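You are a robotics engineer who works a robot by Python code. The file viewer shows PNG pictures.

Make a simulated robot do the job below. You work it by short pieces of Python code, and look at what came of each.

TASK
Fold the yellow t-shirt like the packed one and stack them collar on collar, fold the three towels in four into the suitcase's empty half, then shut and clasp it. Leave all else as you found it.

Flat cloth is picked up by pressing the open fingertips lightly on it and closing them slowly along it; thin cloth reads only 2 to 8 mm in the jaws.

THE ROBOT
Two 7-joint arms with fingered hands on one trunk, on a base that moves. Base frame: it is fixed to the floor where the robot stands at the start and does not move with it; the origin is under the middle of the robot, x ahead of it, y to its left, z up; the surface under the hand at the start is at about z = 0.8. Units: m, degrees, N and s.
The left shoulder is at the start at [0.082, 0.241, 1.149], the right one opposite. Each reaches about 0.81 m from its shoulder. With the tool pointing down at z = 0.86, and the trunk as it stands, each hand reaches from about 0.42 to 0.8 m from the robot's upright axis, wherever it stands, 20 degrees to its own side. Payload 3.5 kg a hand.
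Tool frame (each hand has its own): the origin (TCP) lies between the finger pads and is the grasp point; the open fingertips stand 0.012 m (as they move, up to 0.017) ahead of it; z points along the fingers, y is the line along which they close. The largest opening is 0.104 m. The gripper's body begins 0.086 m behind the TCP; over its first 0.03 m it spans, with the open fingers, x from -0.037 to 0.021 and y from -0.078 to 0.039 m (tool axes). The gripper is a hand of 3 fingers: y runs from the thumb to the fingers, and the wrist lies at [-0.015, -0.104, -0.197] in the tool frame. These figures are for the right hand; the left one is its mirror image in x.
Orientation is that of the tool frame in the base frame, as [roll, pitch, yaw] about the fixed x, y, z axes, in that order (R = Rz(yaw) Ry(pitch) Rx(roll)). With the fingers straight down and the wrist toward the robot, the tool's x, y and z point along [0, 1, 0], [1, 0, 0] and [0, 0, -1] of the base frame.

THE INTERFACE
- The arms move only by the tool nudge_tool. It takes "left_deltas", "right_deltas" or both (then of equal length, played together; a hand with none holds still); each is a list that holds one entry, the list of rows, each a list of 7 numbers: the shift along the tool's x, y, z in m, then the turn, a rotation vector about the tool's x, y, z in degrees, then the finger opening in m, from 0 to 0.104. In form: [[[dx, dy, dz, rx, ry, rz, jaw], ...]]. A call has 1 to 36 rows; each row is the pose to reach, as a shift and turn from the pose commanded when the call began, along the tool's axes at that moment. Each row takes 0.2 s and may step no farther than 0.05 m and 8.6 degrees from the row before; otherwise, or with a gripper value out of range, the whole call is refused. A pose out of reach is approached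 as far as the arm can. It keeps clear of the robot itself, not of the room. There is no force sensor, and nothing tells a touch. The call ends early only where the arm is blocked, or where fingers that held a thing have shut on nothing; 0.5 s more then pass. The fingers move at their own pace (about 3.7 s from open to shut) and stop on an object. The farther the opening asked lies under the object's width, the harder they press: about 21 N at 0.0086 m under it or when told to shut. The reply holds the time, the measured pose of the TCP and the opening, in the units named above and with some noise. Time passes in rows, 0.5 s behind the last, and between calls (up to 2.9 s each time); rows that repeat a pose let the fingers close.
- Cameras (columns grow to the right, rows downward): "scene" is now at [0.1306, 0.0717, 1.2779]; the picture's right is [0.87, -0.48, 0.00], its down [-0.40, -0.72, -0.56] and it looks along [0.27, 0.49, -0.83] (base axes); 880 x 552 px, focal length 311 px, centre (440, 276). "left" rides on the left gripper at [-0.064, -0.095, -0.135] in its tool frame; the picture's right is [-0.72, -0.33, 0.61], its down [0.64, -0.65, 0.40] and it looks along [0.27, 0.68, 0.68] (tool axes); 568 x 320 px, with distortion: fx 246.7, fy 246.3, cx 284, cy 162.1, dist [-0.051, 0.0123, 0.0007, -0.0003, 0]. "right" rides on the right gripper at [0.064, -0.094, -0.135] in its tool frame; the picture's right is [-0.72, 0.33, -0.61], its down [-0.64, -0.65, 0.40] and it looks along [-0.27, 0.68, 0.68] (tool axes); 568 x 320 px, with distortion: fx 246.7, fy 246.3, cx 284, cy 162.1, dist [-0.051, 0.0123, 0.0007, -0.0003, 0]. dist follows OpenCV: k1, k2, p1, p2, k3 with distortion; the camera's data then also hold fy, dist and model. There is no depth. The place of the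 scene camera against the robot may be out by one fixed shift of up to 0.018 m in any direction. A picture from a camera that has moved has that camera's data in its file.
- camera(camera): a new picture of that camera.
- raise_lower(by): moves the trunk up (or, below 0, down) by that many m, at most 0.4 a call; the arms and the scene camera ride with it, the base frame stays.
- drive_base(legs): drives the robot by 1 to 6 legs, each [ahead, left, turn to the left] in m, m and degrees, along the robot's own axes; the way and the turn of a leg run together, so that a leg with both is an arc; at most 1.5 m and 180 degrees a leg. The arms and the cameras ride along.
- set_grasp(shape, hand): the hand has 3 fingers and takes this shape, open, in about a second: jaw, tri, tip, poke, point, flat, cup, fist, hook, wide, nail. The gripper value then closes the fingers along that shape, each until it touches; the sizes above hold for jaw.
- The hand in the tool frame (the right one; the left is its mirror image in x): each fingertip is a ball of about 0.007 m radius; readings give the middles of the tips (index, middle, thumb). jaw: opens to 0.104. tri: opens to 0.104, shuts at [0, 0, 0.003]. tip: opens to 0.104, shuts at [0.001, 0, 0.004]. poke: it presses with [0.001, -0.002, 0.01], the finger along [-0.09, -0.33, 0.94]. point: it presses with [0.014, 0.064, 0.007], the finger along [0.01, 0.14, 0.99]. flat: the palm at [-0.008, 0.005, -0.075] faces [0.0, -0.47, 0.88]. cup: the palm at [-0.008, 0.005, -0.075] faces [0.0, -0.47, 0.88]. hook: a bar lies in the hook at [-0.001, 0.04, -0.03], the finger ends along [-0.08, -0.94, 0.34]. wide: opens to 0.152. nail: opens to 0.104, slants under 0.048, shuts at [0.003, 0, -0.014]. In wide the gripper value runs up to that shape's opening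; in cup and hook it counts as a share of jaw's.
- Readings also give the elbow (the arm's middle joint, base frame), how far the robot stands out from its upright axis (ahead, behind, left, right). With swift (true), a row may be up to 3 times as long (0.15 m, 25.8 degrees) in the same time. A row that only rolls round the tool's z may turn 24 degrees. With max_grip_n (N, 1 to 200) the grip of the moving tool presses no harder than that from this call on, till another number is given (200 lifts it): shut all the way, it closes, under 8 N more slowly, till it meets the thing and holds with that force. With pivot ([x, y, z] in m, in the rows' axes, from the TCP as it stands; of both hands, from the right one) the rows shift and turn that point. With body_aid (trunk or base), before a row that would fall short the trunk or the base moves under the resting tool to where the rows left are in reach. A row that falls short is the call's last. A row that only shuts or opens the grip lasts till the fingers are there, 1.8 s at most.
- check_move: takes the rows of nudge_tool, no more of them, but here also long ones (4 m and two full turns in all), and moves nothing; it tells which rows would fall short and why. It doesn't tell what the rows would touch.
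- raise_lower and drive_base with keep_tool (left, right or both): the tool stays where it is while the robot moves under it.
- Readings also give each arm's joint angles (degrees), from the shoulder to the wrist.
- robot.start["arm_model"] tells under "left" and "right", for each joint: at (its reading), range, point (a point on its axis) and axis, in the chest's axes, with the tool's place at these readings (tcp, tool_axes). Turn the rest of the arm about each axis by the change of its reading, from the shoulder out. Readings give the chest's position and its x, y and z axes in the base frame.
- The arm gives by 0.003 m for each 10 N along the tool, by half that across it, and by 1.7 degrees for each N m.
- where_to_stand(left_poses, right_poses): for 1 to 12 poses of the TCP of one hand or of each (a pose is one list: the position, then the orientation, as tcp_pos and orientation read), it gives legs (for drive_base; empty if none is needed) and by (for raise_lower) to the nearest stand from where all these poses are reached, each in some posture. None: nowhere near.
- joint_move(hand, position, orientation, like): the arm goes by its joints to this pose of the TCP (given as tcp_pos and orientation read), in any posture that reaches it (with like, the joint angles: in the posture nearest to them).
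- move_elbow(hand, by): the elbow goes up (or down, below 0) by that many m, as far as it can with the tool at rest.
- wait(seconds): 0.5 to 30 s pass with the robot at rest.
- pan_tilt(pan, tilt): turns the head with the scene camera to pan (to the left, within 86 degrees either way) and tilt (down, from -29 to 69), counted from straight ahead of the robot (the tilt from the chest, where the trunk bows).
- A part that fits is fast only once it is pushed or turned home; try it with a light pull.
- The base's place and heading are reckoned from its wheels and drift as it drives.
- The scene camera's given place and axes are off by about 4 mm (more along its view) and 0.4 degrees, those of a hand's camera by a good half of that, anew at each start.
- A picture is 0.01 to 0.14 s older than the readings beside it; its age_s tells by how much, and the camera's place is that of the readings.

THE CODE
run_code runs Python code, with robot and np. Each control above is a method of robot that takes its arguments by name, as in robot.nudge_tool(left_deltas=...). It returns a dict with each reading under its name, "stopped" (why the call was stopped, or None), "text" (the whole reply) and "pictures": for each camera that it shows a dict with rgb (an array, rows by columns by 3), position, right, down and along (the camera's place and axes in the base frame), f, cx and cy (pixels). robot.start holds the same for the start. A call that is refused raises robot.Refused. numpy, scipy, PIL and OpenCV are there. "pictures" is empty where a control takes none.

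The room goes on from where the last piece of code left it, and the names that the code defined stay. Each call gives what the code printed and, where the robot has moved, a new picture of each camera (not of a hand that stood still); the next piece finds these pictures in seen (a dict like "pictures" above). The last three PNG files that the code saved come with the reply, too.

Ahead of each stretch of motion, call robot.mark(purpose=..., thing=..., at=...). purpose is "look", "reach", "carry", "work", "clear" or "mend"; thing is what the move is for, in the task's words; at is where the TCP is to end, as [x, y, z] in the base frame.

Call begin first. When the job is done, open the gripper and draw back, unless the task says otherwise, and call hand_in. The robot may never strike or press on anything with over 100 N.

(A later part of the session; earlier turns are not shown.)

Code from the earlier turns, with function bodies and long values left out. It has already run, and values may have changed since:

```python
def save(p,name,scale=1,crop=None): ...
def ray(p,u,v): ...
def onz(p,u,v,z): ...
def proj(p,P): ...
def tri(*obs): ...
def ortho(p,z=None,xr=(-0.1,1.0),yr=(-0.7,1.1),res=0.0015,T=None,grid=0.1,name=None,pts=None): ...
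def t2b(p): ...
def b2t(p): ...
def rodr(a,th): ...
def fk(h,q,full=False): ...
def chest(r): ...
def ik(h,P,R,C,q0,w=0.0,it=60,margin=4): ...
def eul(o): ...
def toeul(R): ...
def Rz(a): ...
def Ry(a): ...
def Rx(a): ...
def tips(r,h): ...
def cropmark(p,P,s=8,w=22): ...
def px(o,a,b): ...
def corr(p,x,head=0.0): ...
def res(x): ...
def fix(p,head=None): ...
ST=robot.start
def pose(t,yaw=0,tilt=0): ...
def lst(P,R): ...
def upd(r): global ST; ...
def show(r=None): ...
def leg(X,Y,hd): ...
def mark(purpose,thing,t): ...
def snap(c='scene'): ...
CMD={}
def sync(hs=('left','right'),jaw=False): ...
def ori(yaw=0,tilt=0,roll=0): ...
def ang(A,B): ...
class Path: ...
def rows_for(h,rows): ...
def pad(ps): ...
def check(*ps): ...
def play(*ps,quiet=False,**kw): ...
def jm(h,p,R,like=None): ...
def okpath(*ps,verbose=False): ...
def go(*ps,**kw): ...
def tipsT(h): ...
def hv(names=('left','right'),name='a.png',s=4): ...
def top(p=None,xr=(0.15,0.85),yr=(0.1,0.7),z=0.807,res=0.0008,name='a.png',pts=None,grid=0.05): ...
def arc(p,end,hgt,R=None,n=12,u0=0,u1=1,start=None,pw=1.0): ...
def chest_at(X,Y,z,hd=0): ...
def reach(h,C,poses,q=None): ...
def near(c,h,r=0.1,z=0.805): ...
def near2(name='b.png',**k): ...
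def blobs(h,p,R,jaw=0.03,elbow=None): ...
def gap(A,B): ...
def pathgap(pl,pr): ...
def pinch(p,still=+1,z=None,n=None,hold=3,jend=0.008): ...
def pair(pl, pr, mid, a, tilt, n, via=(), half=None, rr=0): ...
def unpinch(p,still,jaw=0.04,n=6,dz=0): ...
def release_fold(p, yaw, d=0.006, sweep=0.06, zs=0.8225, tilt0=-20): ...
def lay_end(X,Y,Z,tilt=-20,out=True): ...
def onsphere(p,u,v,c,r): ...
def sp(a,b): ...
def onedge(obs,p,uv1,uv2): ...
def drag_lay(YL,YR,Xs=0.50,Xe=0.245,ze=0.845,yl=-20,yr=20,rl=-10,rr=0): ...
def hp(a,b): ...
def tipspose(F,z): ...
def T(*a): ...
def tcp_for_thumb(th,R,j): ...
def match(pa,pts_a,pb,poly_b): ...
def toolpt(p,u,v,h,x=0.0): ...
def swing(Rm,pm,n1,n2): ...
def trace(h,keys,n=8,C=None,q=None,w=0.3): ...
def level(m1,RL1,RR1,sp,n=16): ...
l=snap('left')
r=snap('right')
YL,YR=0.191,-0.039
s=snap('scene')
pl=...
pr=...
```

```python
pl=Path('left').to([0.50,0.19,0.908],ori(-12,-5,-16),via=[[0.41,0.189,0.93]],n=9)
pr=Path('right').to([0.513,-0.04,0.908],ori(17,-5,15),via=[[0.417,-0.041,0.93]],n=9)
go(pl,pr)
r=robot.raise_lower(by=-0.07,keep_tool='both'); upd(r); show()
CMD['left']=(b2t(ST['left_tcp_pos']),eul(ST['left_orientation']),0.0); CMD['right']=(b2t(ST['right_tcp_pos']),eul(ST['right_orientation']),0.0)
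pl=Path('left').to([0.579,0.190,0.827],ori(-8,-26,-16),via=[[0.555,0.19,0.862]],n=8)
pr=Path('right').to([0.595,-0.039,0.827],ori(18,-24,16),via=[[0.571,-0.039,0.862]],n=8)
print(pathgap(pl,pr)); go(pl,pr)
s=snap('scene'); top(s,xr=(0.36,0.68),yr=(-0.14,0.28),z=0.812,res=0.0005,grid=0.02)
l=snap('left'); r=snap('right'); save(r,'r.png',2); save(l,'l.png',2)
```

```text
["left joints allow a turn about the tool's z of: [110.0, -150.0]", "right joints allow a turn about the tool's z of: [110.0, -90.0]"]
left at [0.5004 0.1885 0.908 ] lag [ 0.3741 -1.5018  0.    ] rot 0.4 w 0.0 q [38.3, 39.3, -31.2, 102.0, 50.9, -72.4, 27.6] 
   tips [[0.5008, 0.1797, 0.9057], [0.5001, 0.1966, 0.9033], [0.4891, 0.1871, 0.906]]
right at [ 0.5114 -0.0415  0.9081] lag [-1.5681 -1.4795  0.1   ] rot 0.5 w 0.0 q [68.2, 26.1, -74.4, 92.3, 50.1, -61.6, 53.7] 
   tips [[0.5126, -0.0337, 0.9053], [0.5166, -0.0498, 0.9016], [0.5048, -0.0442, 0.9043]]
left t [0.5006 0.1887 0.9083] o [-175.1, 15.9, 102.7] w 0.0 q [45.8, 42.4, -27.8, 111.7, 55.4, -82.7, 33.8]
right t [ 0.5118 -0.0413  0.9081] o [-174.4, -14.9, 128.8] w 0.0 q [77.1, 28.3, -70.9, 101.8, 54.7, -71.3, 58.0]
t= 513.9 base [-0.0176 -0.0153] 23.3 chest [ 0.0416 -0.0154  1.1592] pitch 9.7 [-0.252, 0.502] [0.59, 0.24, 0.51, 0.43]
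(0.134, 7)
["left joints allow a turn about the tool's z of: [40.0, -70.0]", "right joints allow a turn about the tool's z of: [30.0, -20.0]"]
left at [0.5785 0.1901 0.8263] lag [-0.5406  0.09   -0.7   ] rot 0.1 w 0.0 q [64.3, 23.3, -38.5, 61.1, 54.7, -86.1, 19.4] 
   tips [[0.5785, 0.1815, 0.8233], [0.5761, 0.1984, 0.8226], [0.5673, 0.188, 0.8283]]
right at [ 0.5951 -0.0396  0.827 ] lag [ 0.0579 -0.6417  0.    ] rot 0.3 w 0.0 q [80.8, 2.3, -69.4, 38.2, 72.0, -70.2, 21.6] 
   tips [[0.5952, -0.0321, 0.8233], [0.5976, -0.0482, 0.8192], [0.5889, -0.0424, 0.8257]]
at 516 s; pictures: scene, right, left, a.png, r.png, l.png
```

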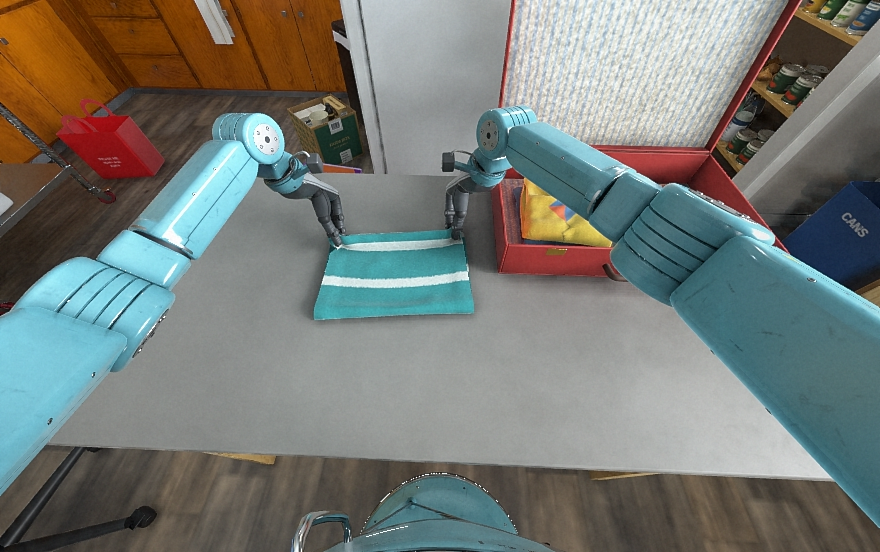

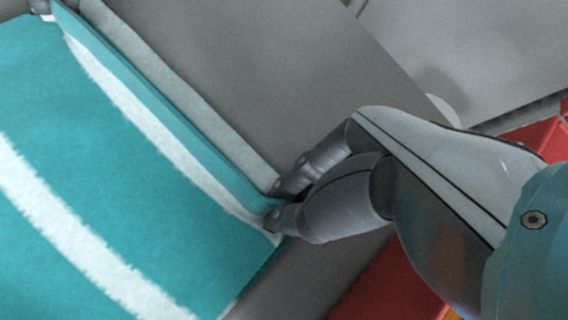

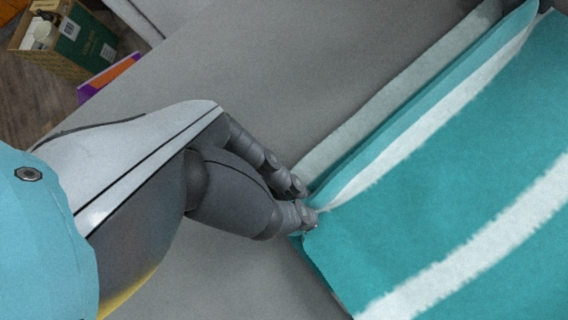

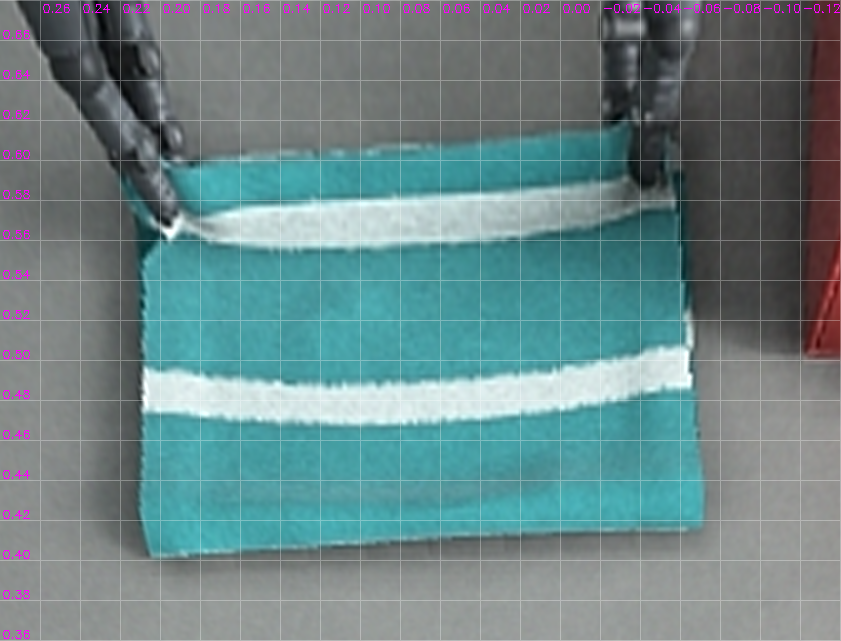

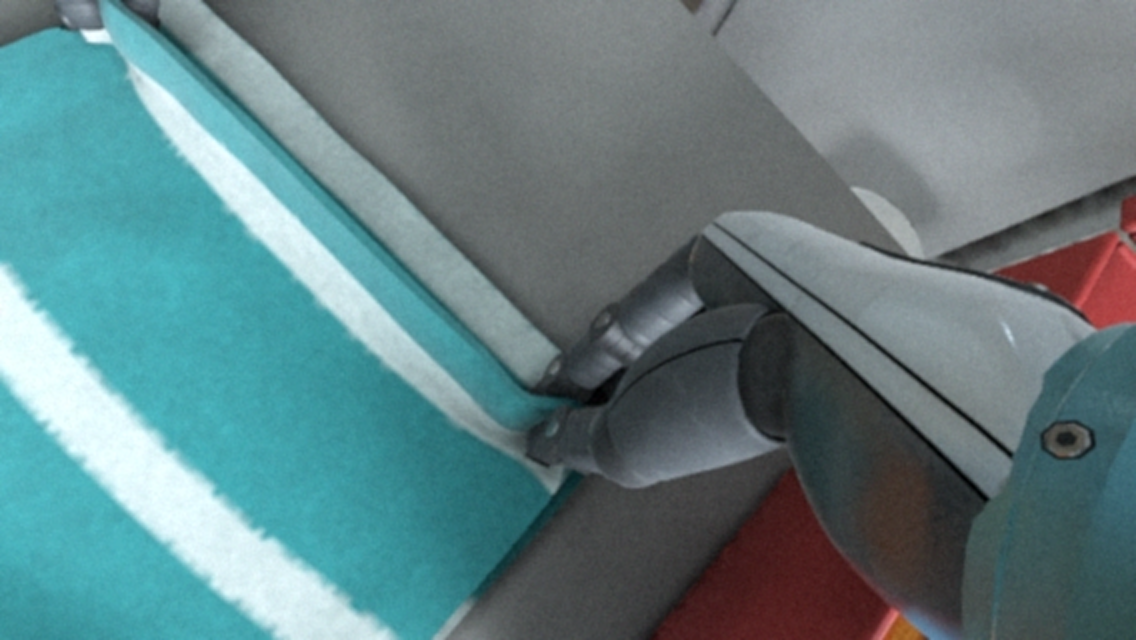

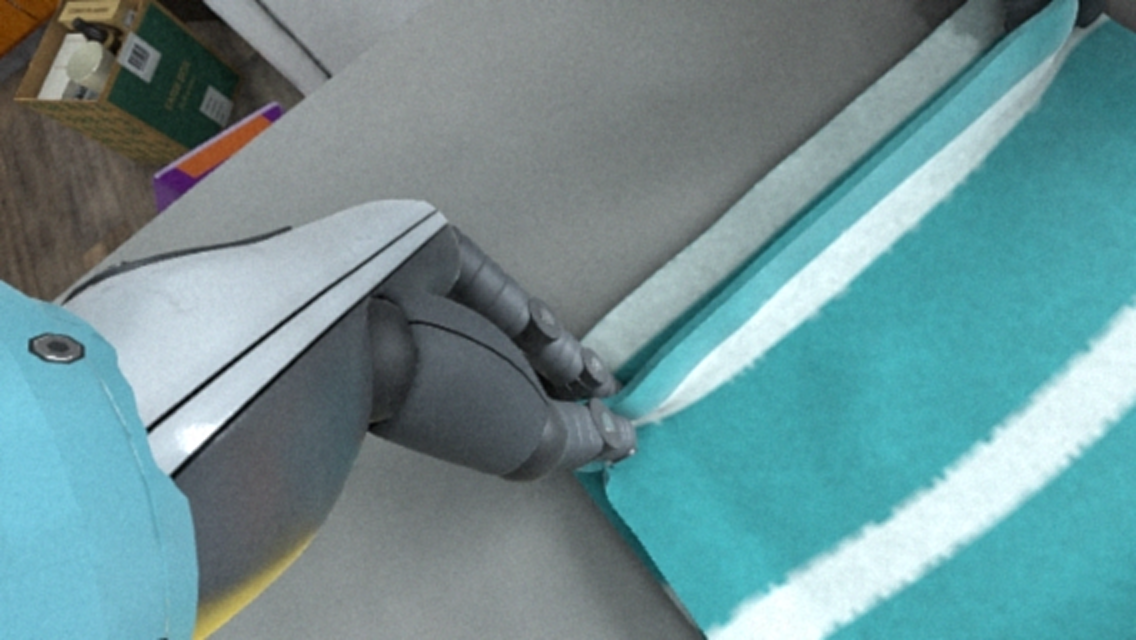

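```python
mark('clear','teal towel',[0.58,0.0,0.90])
pl=Path('left'); pr=Path('right')
for p,(yw,t0,ro),zs,dy in ((pl,(-8,-26,-16),0.832,0.002),(pr,(18,-24,16),0.832,-0.001)):
    p0=p.last[0].copy()
    for i,jj in enumerate([0.014,0.02,0.026,0.032,0.036]):
        u=(i+1)/5; q=p0+[0.022*u,dy*min(1,2*u),0]; q[2]=p0[2]+(zs-p0[2])*u; p.add(q,ori(yw,t0*(1-u),ro*(1-0.3*u)),jj)
    p.by([0.025,0,0.007],n=3,ease=False)
pl.to([0.58,0.22,0.92],ori(-50,5,-5),0.04,via=[[0.625,0.197,0.862]],n=7)
pr.to([0.53,0.0,0.93],ori(55,5,5),0.04,via=[[0.635,-0.035,0.865]],n=7)
print(pathgap(pl,pr)); go(pl,pr)
s=snap('scene'); top(s,xr=(0.36,0.68),yr=(-0.14,0.28),z=0.812,res=0.0005,grid=0.02)
l=snap('left'); r=snap('right'); save(r,'r.png',2); save(l,'l.png',2)
```

```text
(0.138, 0)
["left joints allow a turn about the tool's z of: [50.0, -180.0]", "right joints allow a turn about the tool's z of: [150.0, -70.0]"]
left at [0.5796 0.221  0.9189] lag [-0.4121  1.0278 -1.1   ] rot 0.3 w 0.0394 q [60.6, 37.9, -31.4, 80.0, 77.2, -77.0, -27.9] 
   tips [[0.5922, 0.1967, 0.9173], [0.6052, 0.2069, 0.9161], [0.562, 0.2419, 0.9133]]
right at [ 0.53   -0.0005  0.9301] lag [ 0.0069 -0.4799  0.1   ] rot 0.4 w 0.0397 q [81.2, 23.4, -71.6, 90.9, 70.8, -58.4, 10.1] 
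   tips [[0.5407, 0.0259, 0.9286], [0.5538, 0.0162, 0.927], [0.5133, -0.0233, 0.924]]
at 520 s; pictures: scene, right, left, a.png, r.png, l.png
```

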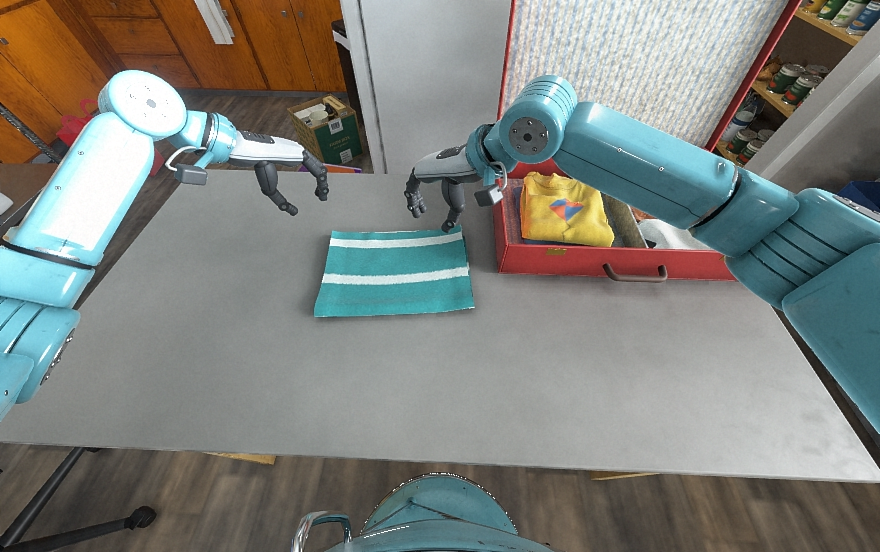

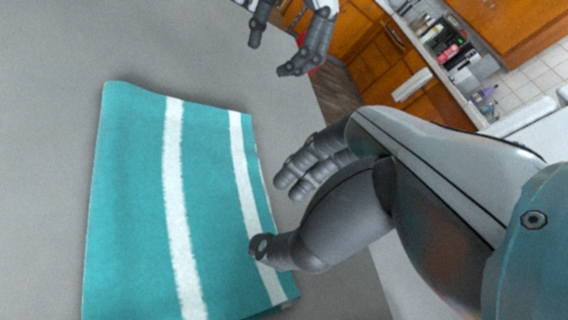

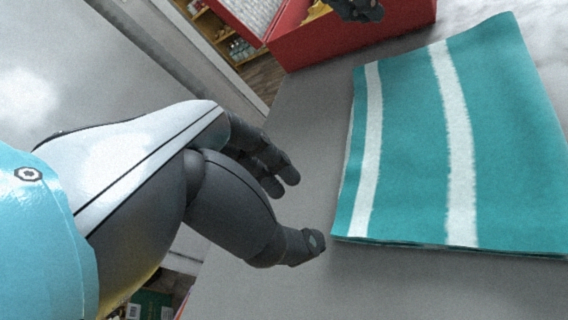

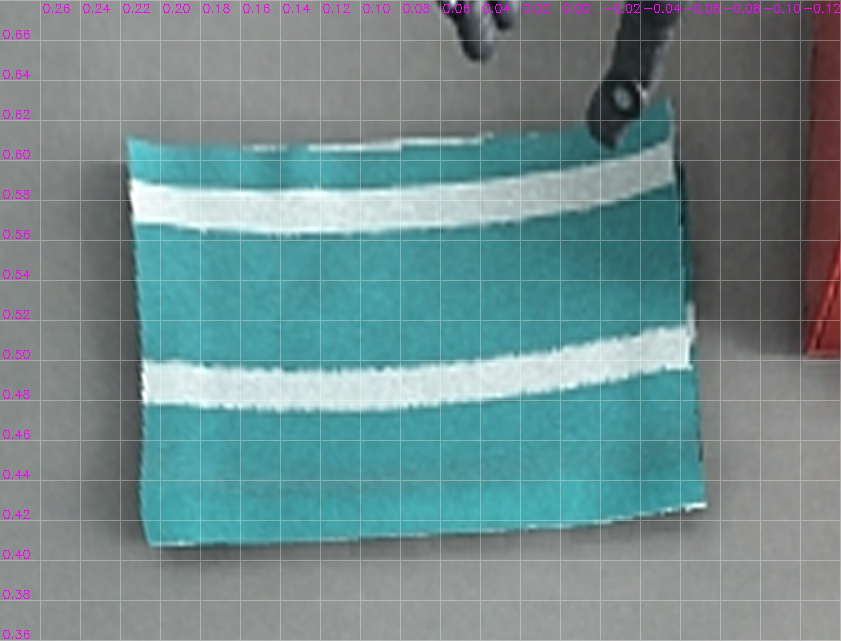

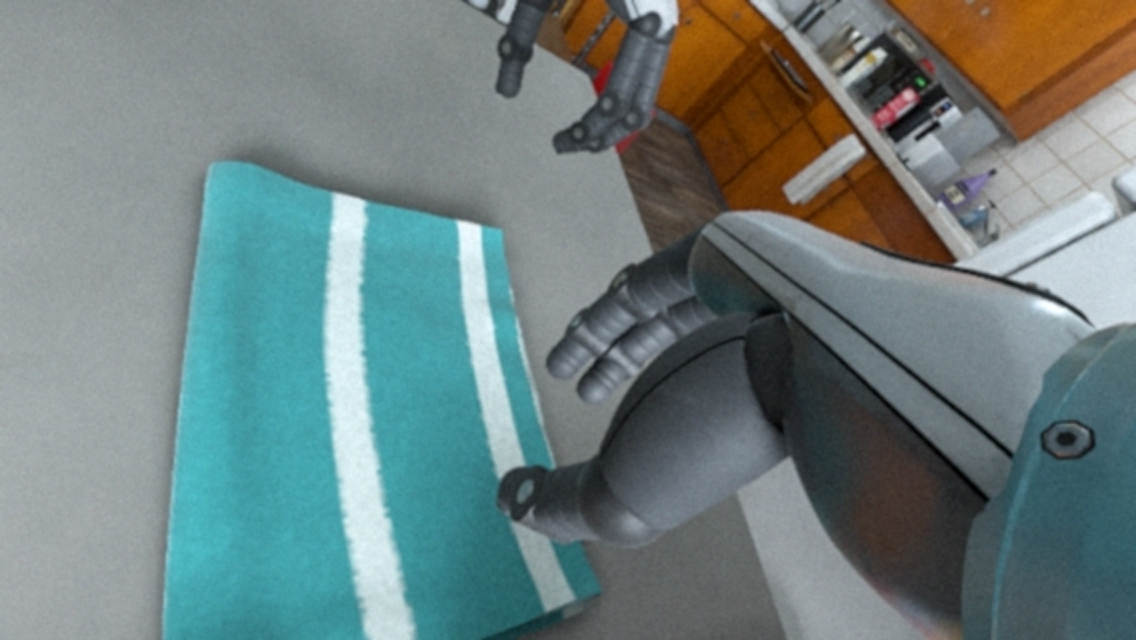

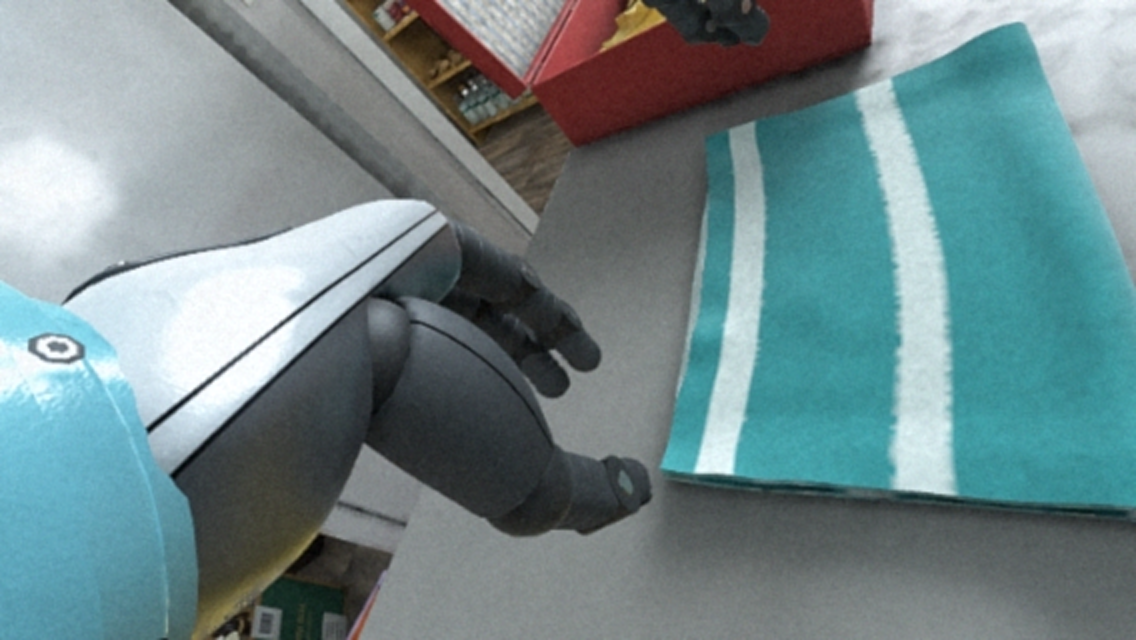

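```python
sync()
mark('reach','teal towel',[0.575,0.177,0.812])
pl=Path('left').to([0.574,0.177,0.83],ori(-86.5,0),0.04,via=[[0.577,0.19,0.87]],n=12).to([0.574,0.177,0.8122],n=3).hold(1)
pr=Path('right').to([0.450,0.171,0.83],ori(93.5,0),0.04,via=[[0.462,0.10,0.895]],n=12).to([0.450,0.171,0.8122],n=3).hold(1)
print(pathgap(pl,pr)); go(pl,pr)
l=snap('left'); r=snap('right'); save(r,'r.png',2); save(l,'l.png',2)
```

```text
(0.054, 13)
["left joints allow a turn about the tool's z of: [20.0, -70.0]", "right joints allow a turn about the tool's z of: [90.0, -20.0]"]
left at [0.5739 0.1759 0.817 ] lag [-0.0595 -1.0726  4.8   ] rot 0.3 w 0.0406 q [65.0, 23.7, -40.4, 53.8, 80.6, -83.0, -73.2] 
   tips [[0.569, 0.1496, 0.8131], [0.587, 0.1501, 0.8129], [0.5724, 0.2036, 0.8138]]
right at [0.4495 0.172  0.8175] lag [-0.4658  1.0236  5.3   ] rot 0.6 w 0.0406 q [78.6, -10.5, -86.3, 54.8, 89.8, -52.0, -36.4] 
   tips [[0.4422, 0.1977, 0.8144], [0.4594, 0.1985, 0.815], [0.4513, 0.1437, 0.8143]]
at 524 s; pictures: scene, right, left, r.png, l.png
```

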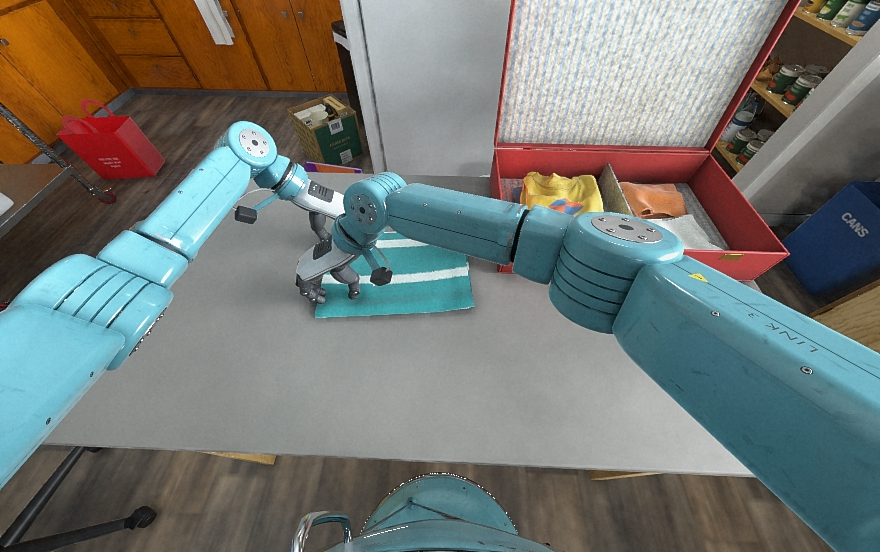

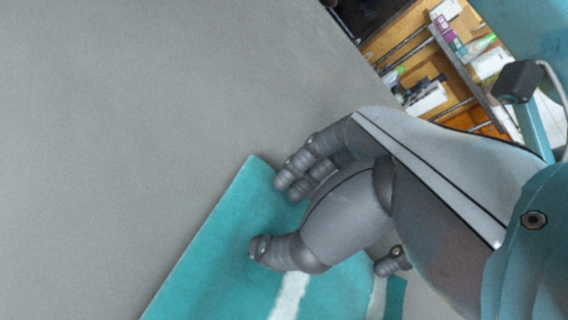

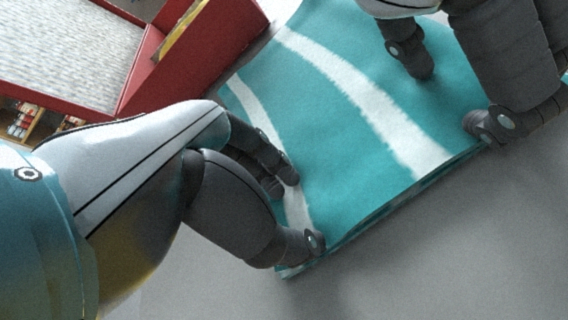

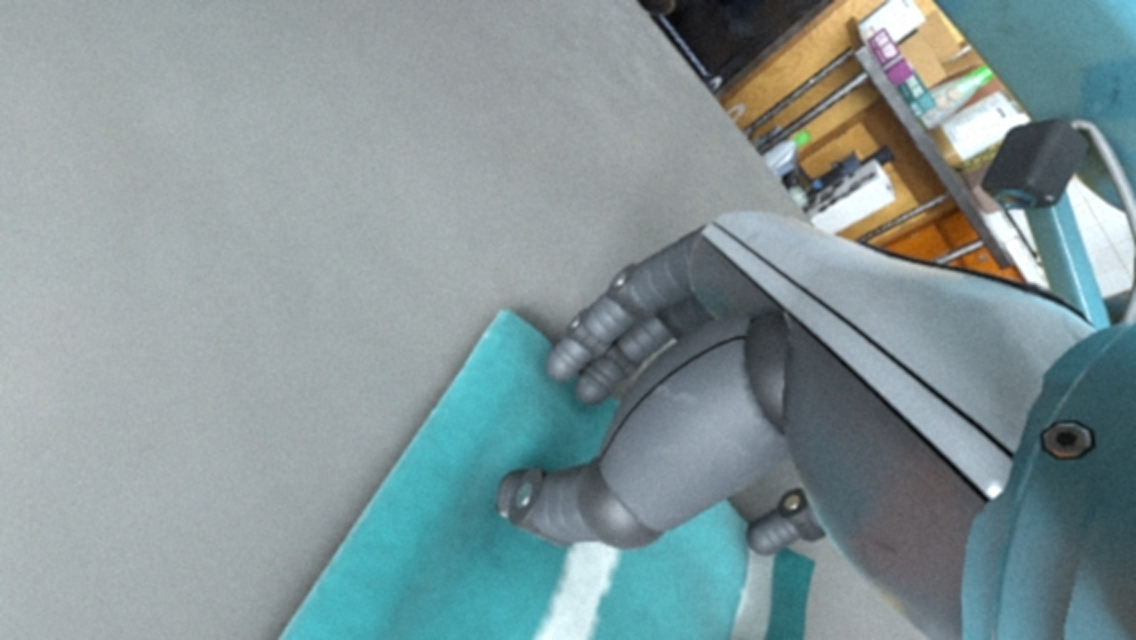

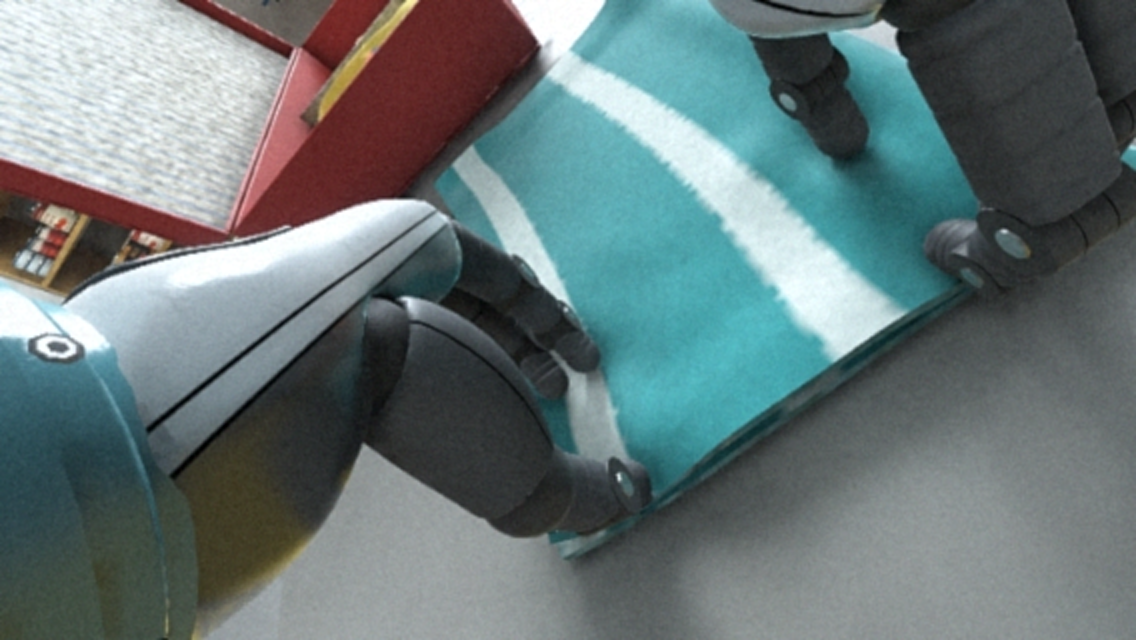

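```python
pl=Path('left'); pinch(pl,0.7,z=0.8125,n=9,hold=2,jend=0.012)
pr=Path('right'); pinch(pr,-0.7,z=0.8128,n=9,hold=2,jend=0.012); go(pl,pr)
l=snap('left'); r=snap('right'); save(r,'r.png',2); save(l,'l.png',2)
s=snap('scene'); top(s,xr=(0.36,0.68),yr=(-0.14,0.28),z=0.812,res=0.0005,grid=0.02)
```

```text
["left joints allow a turn about the tool's z of: [20.0, -70.0]", "right joints allow a turn about the tool's z of: [100.0, -20.0]"]
left at [0.5738 0.1666 0.8174] lag [-0.8125 -0.5745  4.9   ] rot 0.2 w 0.0088 q [65.0, 22.9, -40.7, 54.4, 80.0, -82.7, -72.0] 
   tips [[0.5684, 0.1556, 0.8147], [0.5855, 0.1564, 0.8141], [0.5724, 0.1736, 0.8164]]
right at [0.449  0.1644 0.8178] lag [-1.5893  3.2018  5.    ] rot 0.8 w 0.0098 q [78.4, -8.4, -86.2, 57.5, 89.5, -51.9, -35.6] 
   tips [[0.4428, 0.1764, 0.8148], [0.4593, 0.1759, 0.8149], [0.4485, 0.1576, 0.8165]]
at 527 s; pictures: scene, right, left, r.png, l.png, a.png
```

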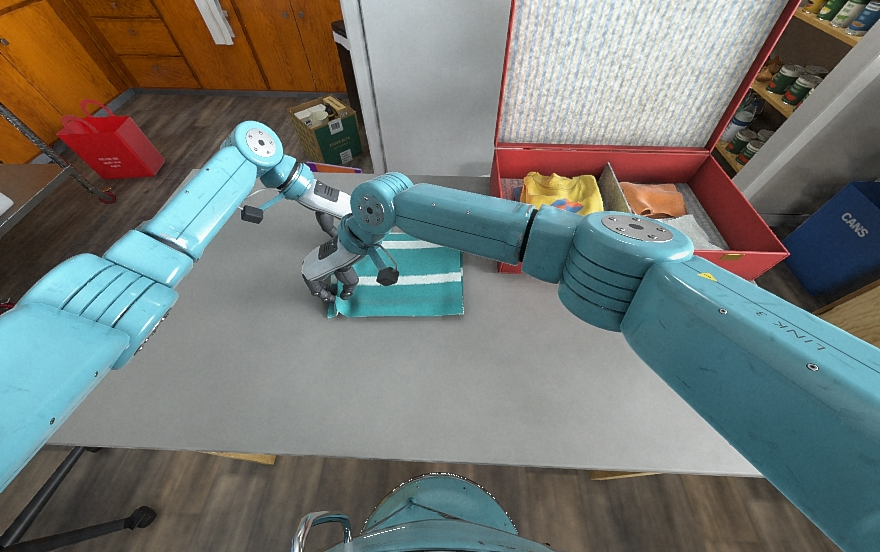

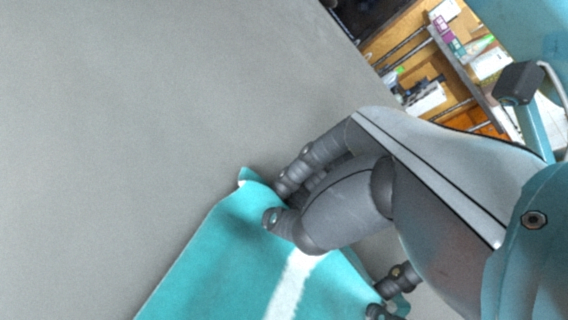

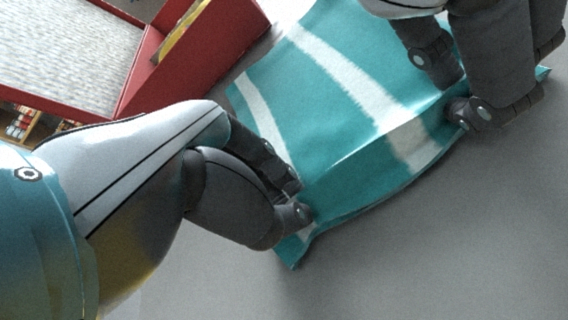

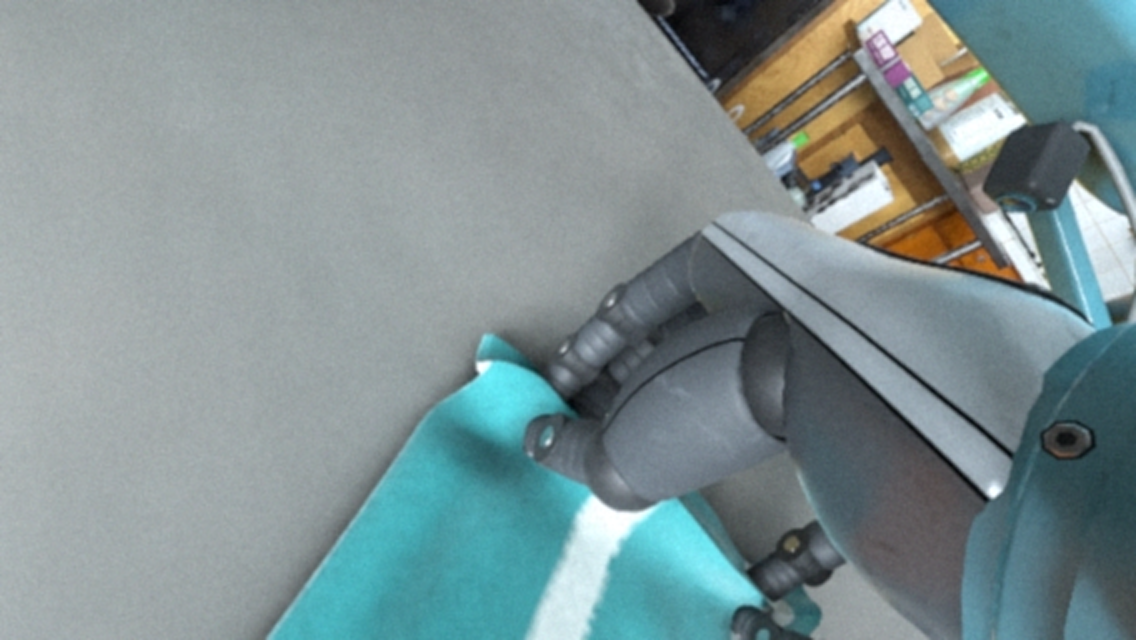

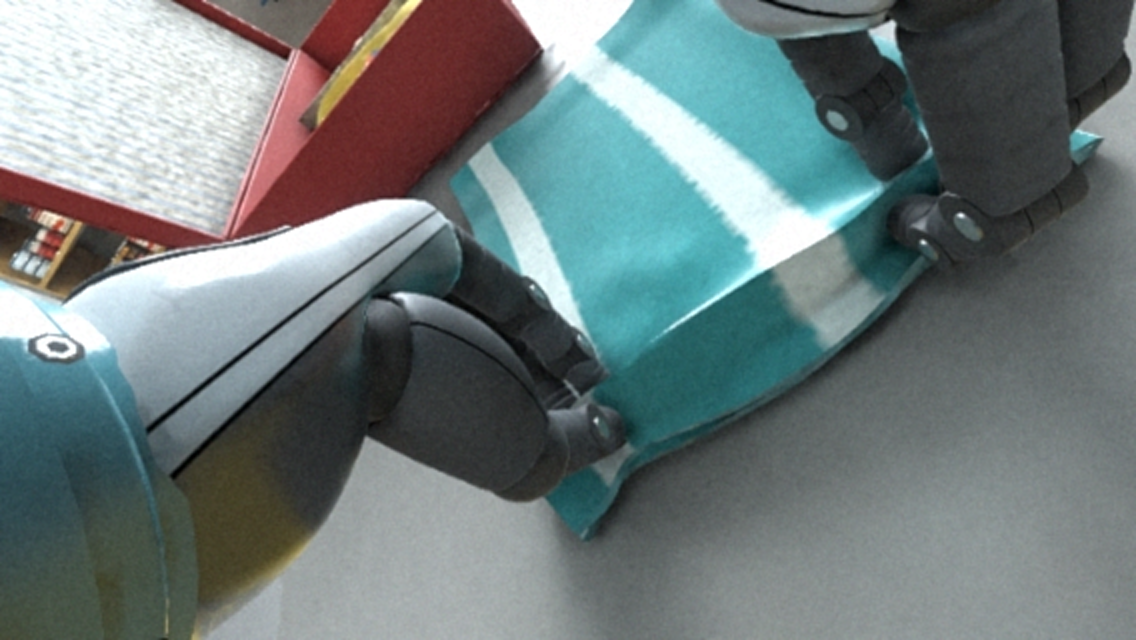

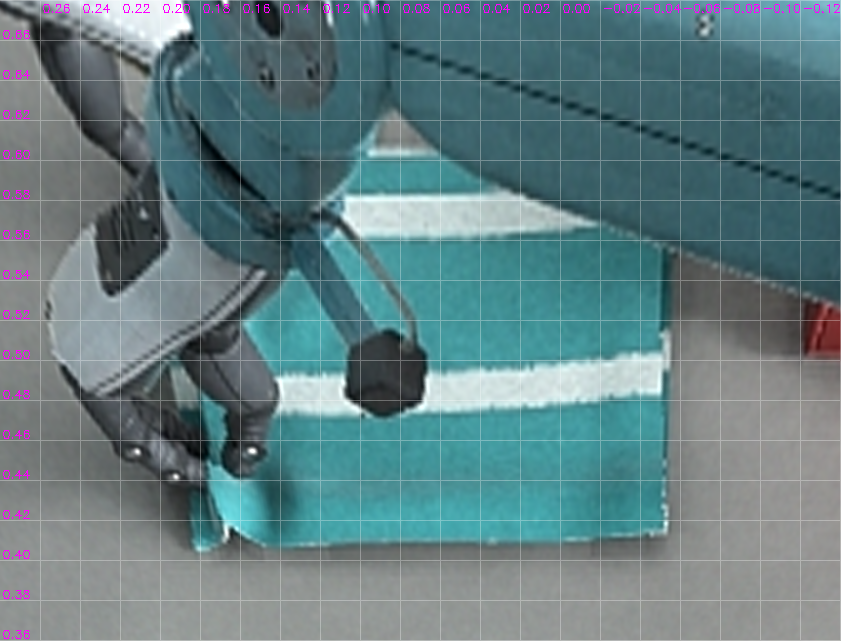

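```python
mark('work','teal towel',[0.577,0.0,0.838])
pl=arc(Path('left'),[0.577,0.003,0.838],0.062,ori(-89,-22),n=13)
pr=arc(Path('right'),[0.452,0.001,0.838],0.062,ori(91,22),n=13)
print(pathgap(pl,pr)); go(pl,pr)
l=snap('left'); r=snap('right'); save(r,'r.png',2); save(l,'l.png',2)
s=snap('scene'); top(s,xr=(0.36,0.68),yr=(-0.14,0.2),z=0.815,res=0.0005,grid=0.02)
```

```text
(0.054, 0)
["left joints allow a turn about the tool's z of: [0.0, -70.0]", "right joints allow a turn about the tool's z of: [20.0, -90.0]"]
left at [0.5774 0.0023 0.8382] lag [ 0.3776 -0.7459  0.2   ] rot 0.4 w 0.0058 q [83.7, -7.8, -66.4, 28.9, 72.4, -79.7, -56.4] 
   tips [[0.5721, -0.005, 0.8323], [0.5886, -0.0045, 0.8316], [0.5756, 0.0107, 0.8393]]
right at [0.452  0.0007 0.838 ] lag [ 0.0218 -0.2878  0.    ] rot 0.4 w 0.007 q [64.2, 30.0, -71.7, 89.4, 105.5, -45.3, -56.7] 
   tips [[0.4475, 0.0135, 0.8386], [0.4644, 0.0125, 0.8383], [0.4528, -0.0041, 0.8351]]
at 530 s; pictures: scene, right, left, r.png, l.png, a.png
```

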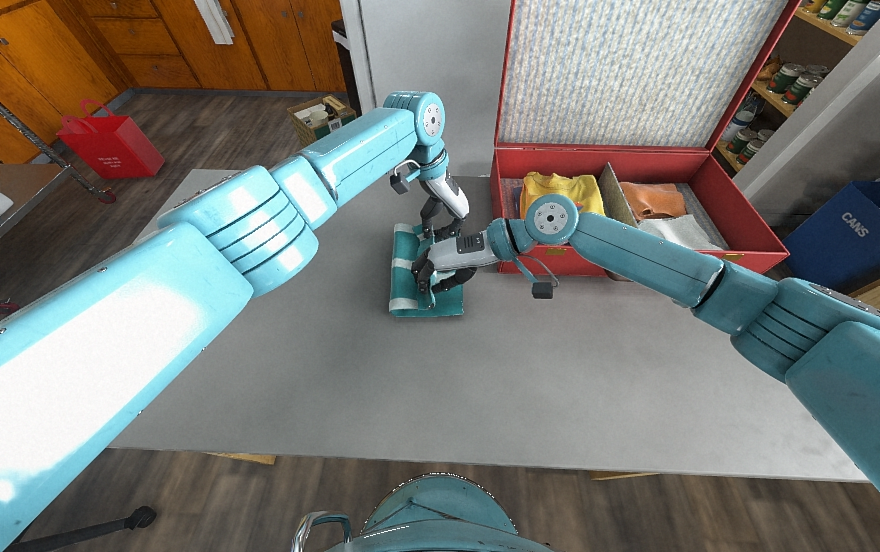

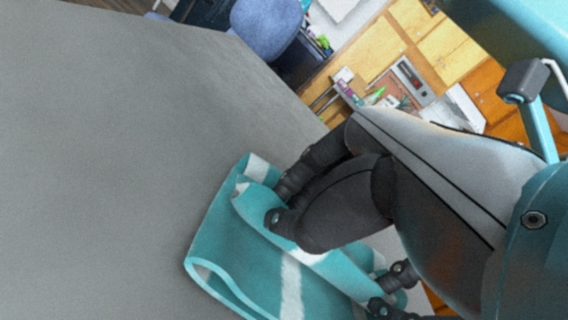

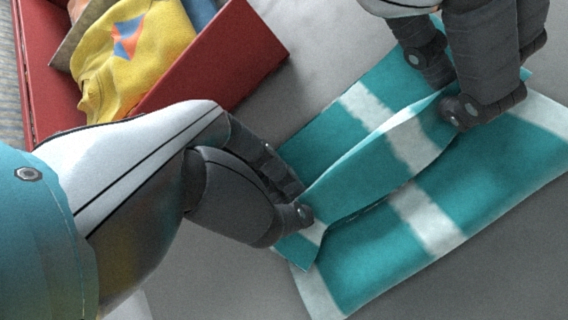

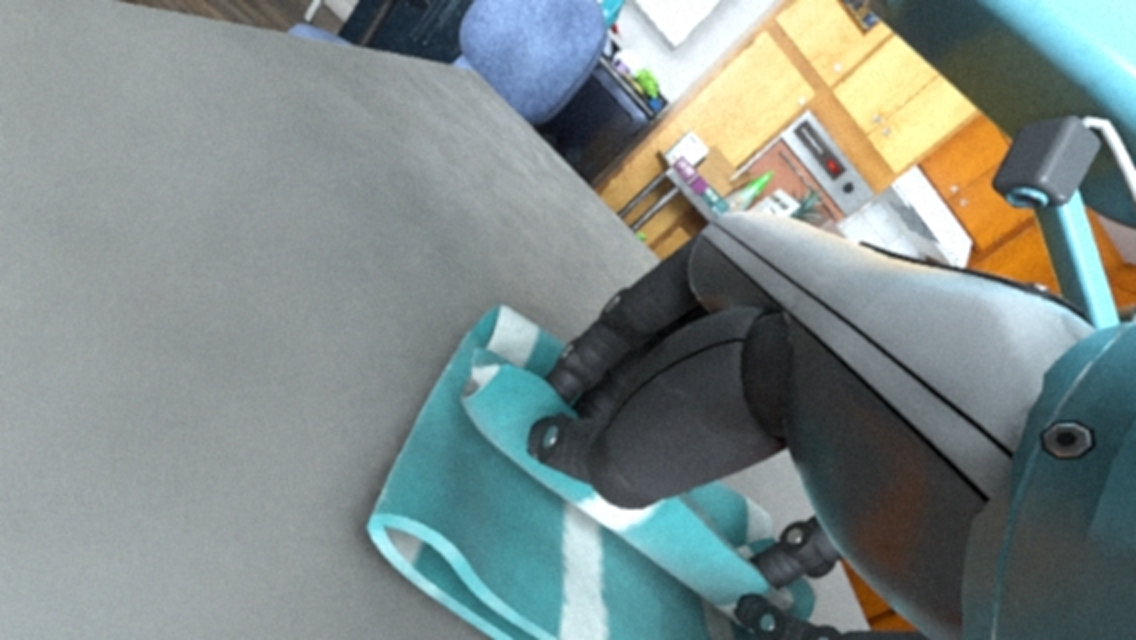

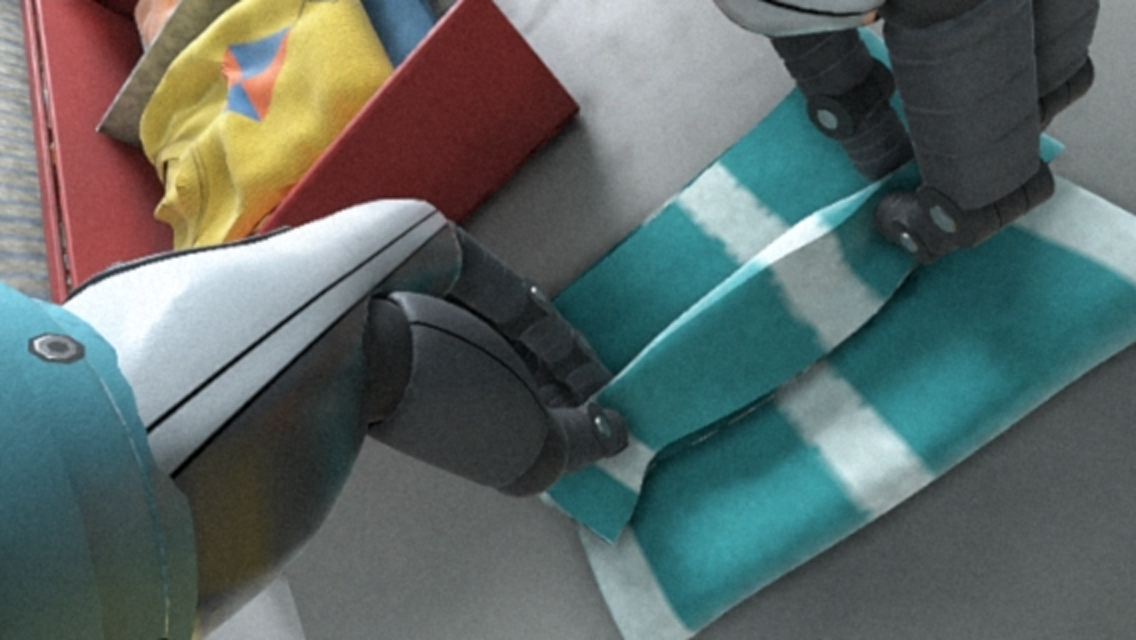

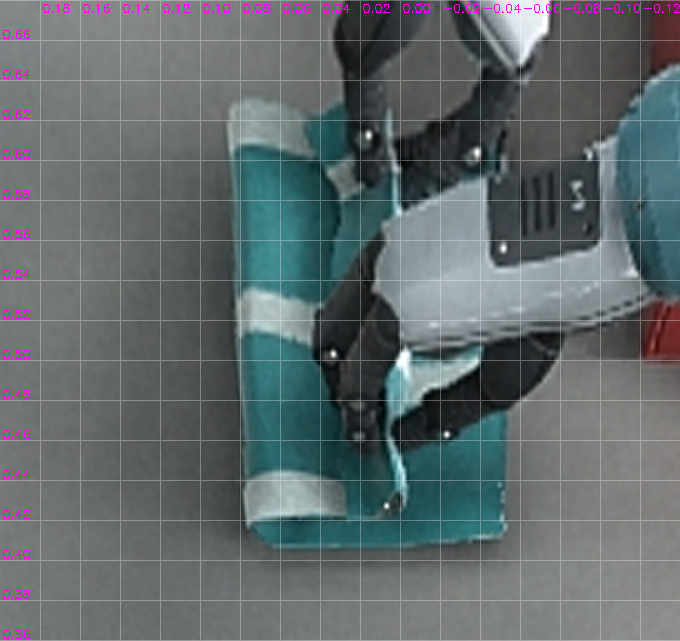

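```python
mark('clear','teal towel',[0.577,-0.06,0.846])
pl=Path('left'); pr=Path('right')
for p,yw,sg in ((pl,-89,-1),(pr,91,1)):
    p0=p.last[0].copy()
    for i,jj in enumerate([0.016,0.022,0.028,0.034,0.04]):
        u=(i+1)/5; p.add(p0+[0,-0.028*u,0.004*u],ori(yw,sg*(22-22*u)),jj)
    p.to(p.last[0]+[0,-0.03,0.001],ori(yw,-sg*6 if sg<0 else 0),n=4,ease=False)
pl.to([0.575,0.04,0.93],ori(-89,15),0.05,via=[[0.577,-0.052,0.878]],n=7)
pr.to([0.45,-0.03,0.93],ori(91,0),0.05,via=[[0.452,-0.058,0.878]],n=7)
print(pathgap(pl,pr)); go(pl,pr)
l=snap('left'); r=snap('right'); save(r,'r.png',2); save(l,'l.png',2)
s=snap('scene'); top(s,xr=(0.36,0.68),yr=(-0.14,0.2),z=0.82,res=0.0005,grid=0.02)
```

```text
(0.055, 4)
["left joints allow a turn about the tool's z of: [30.0, -190.0]", "right joints allow a turn about the tool's z of: [210.0, -140.0]"]
left at [0.5752 0.0398 0.9301] lag [ 0.2384 -0.1959  0.1   ] rot 0.4 w 0.0483 q [75.8, 19.6, -52.0, 60.1, 100.1, -74.9, -61.0] 
   tips [[0.5697, 0.0078, 0.9345], [0.5871, 0.009, 0.9341], [0.5754, 0.0712, 0.919]]
right at [ 0.4504 -0.0303  0.9296] lag [ 0.4077 -0.3446 -0.4   ] rot 0.3 w 0.0483 q [86.9, 29.1, -78.3, 97.6, 95.9, -63.3, -27.3] 
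   tips [[0.4439, 0.0013, 0.926], [0.4606, 0.0021, 0.9259], [0.4518, -0.0618, 0.9261]]
at 534 s; pictures: scene, right, left, r.png, l.png, a.png
```

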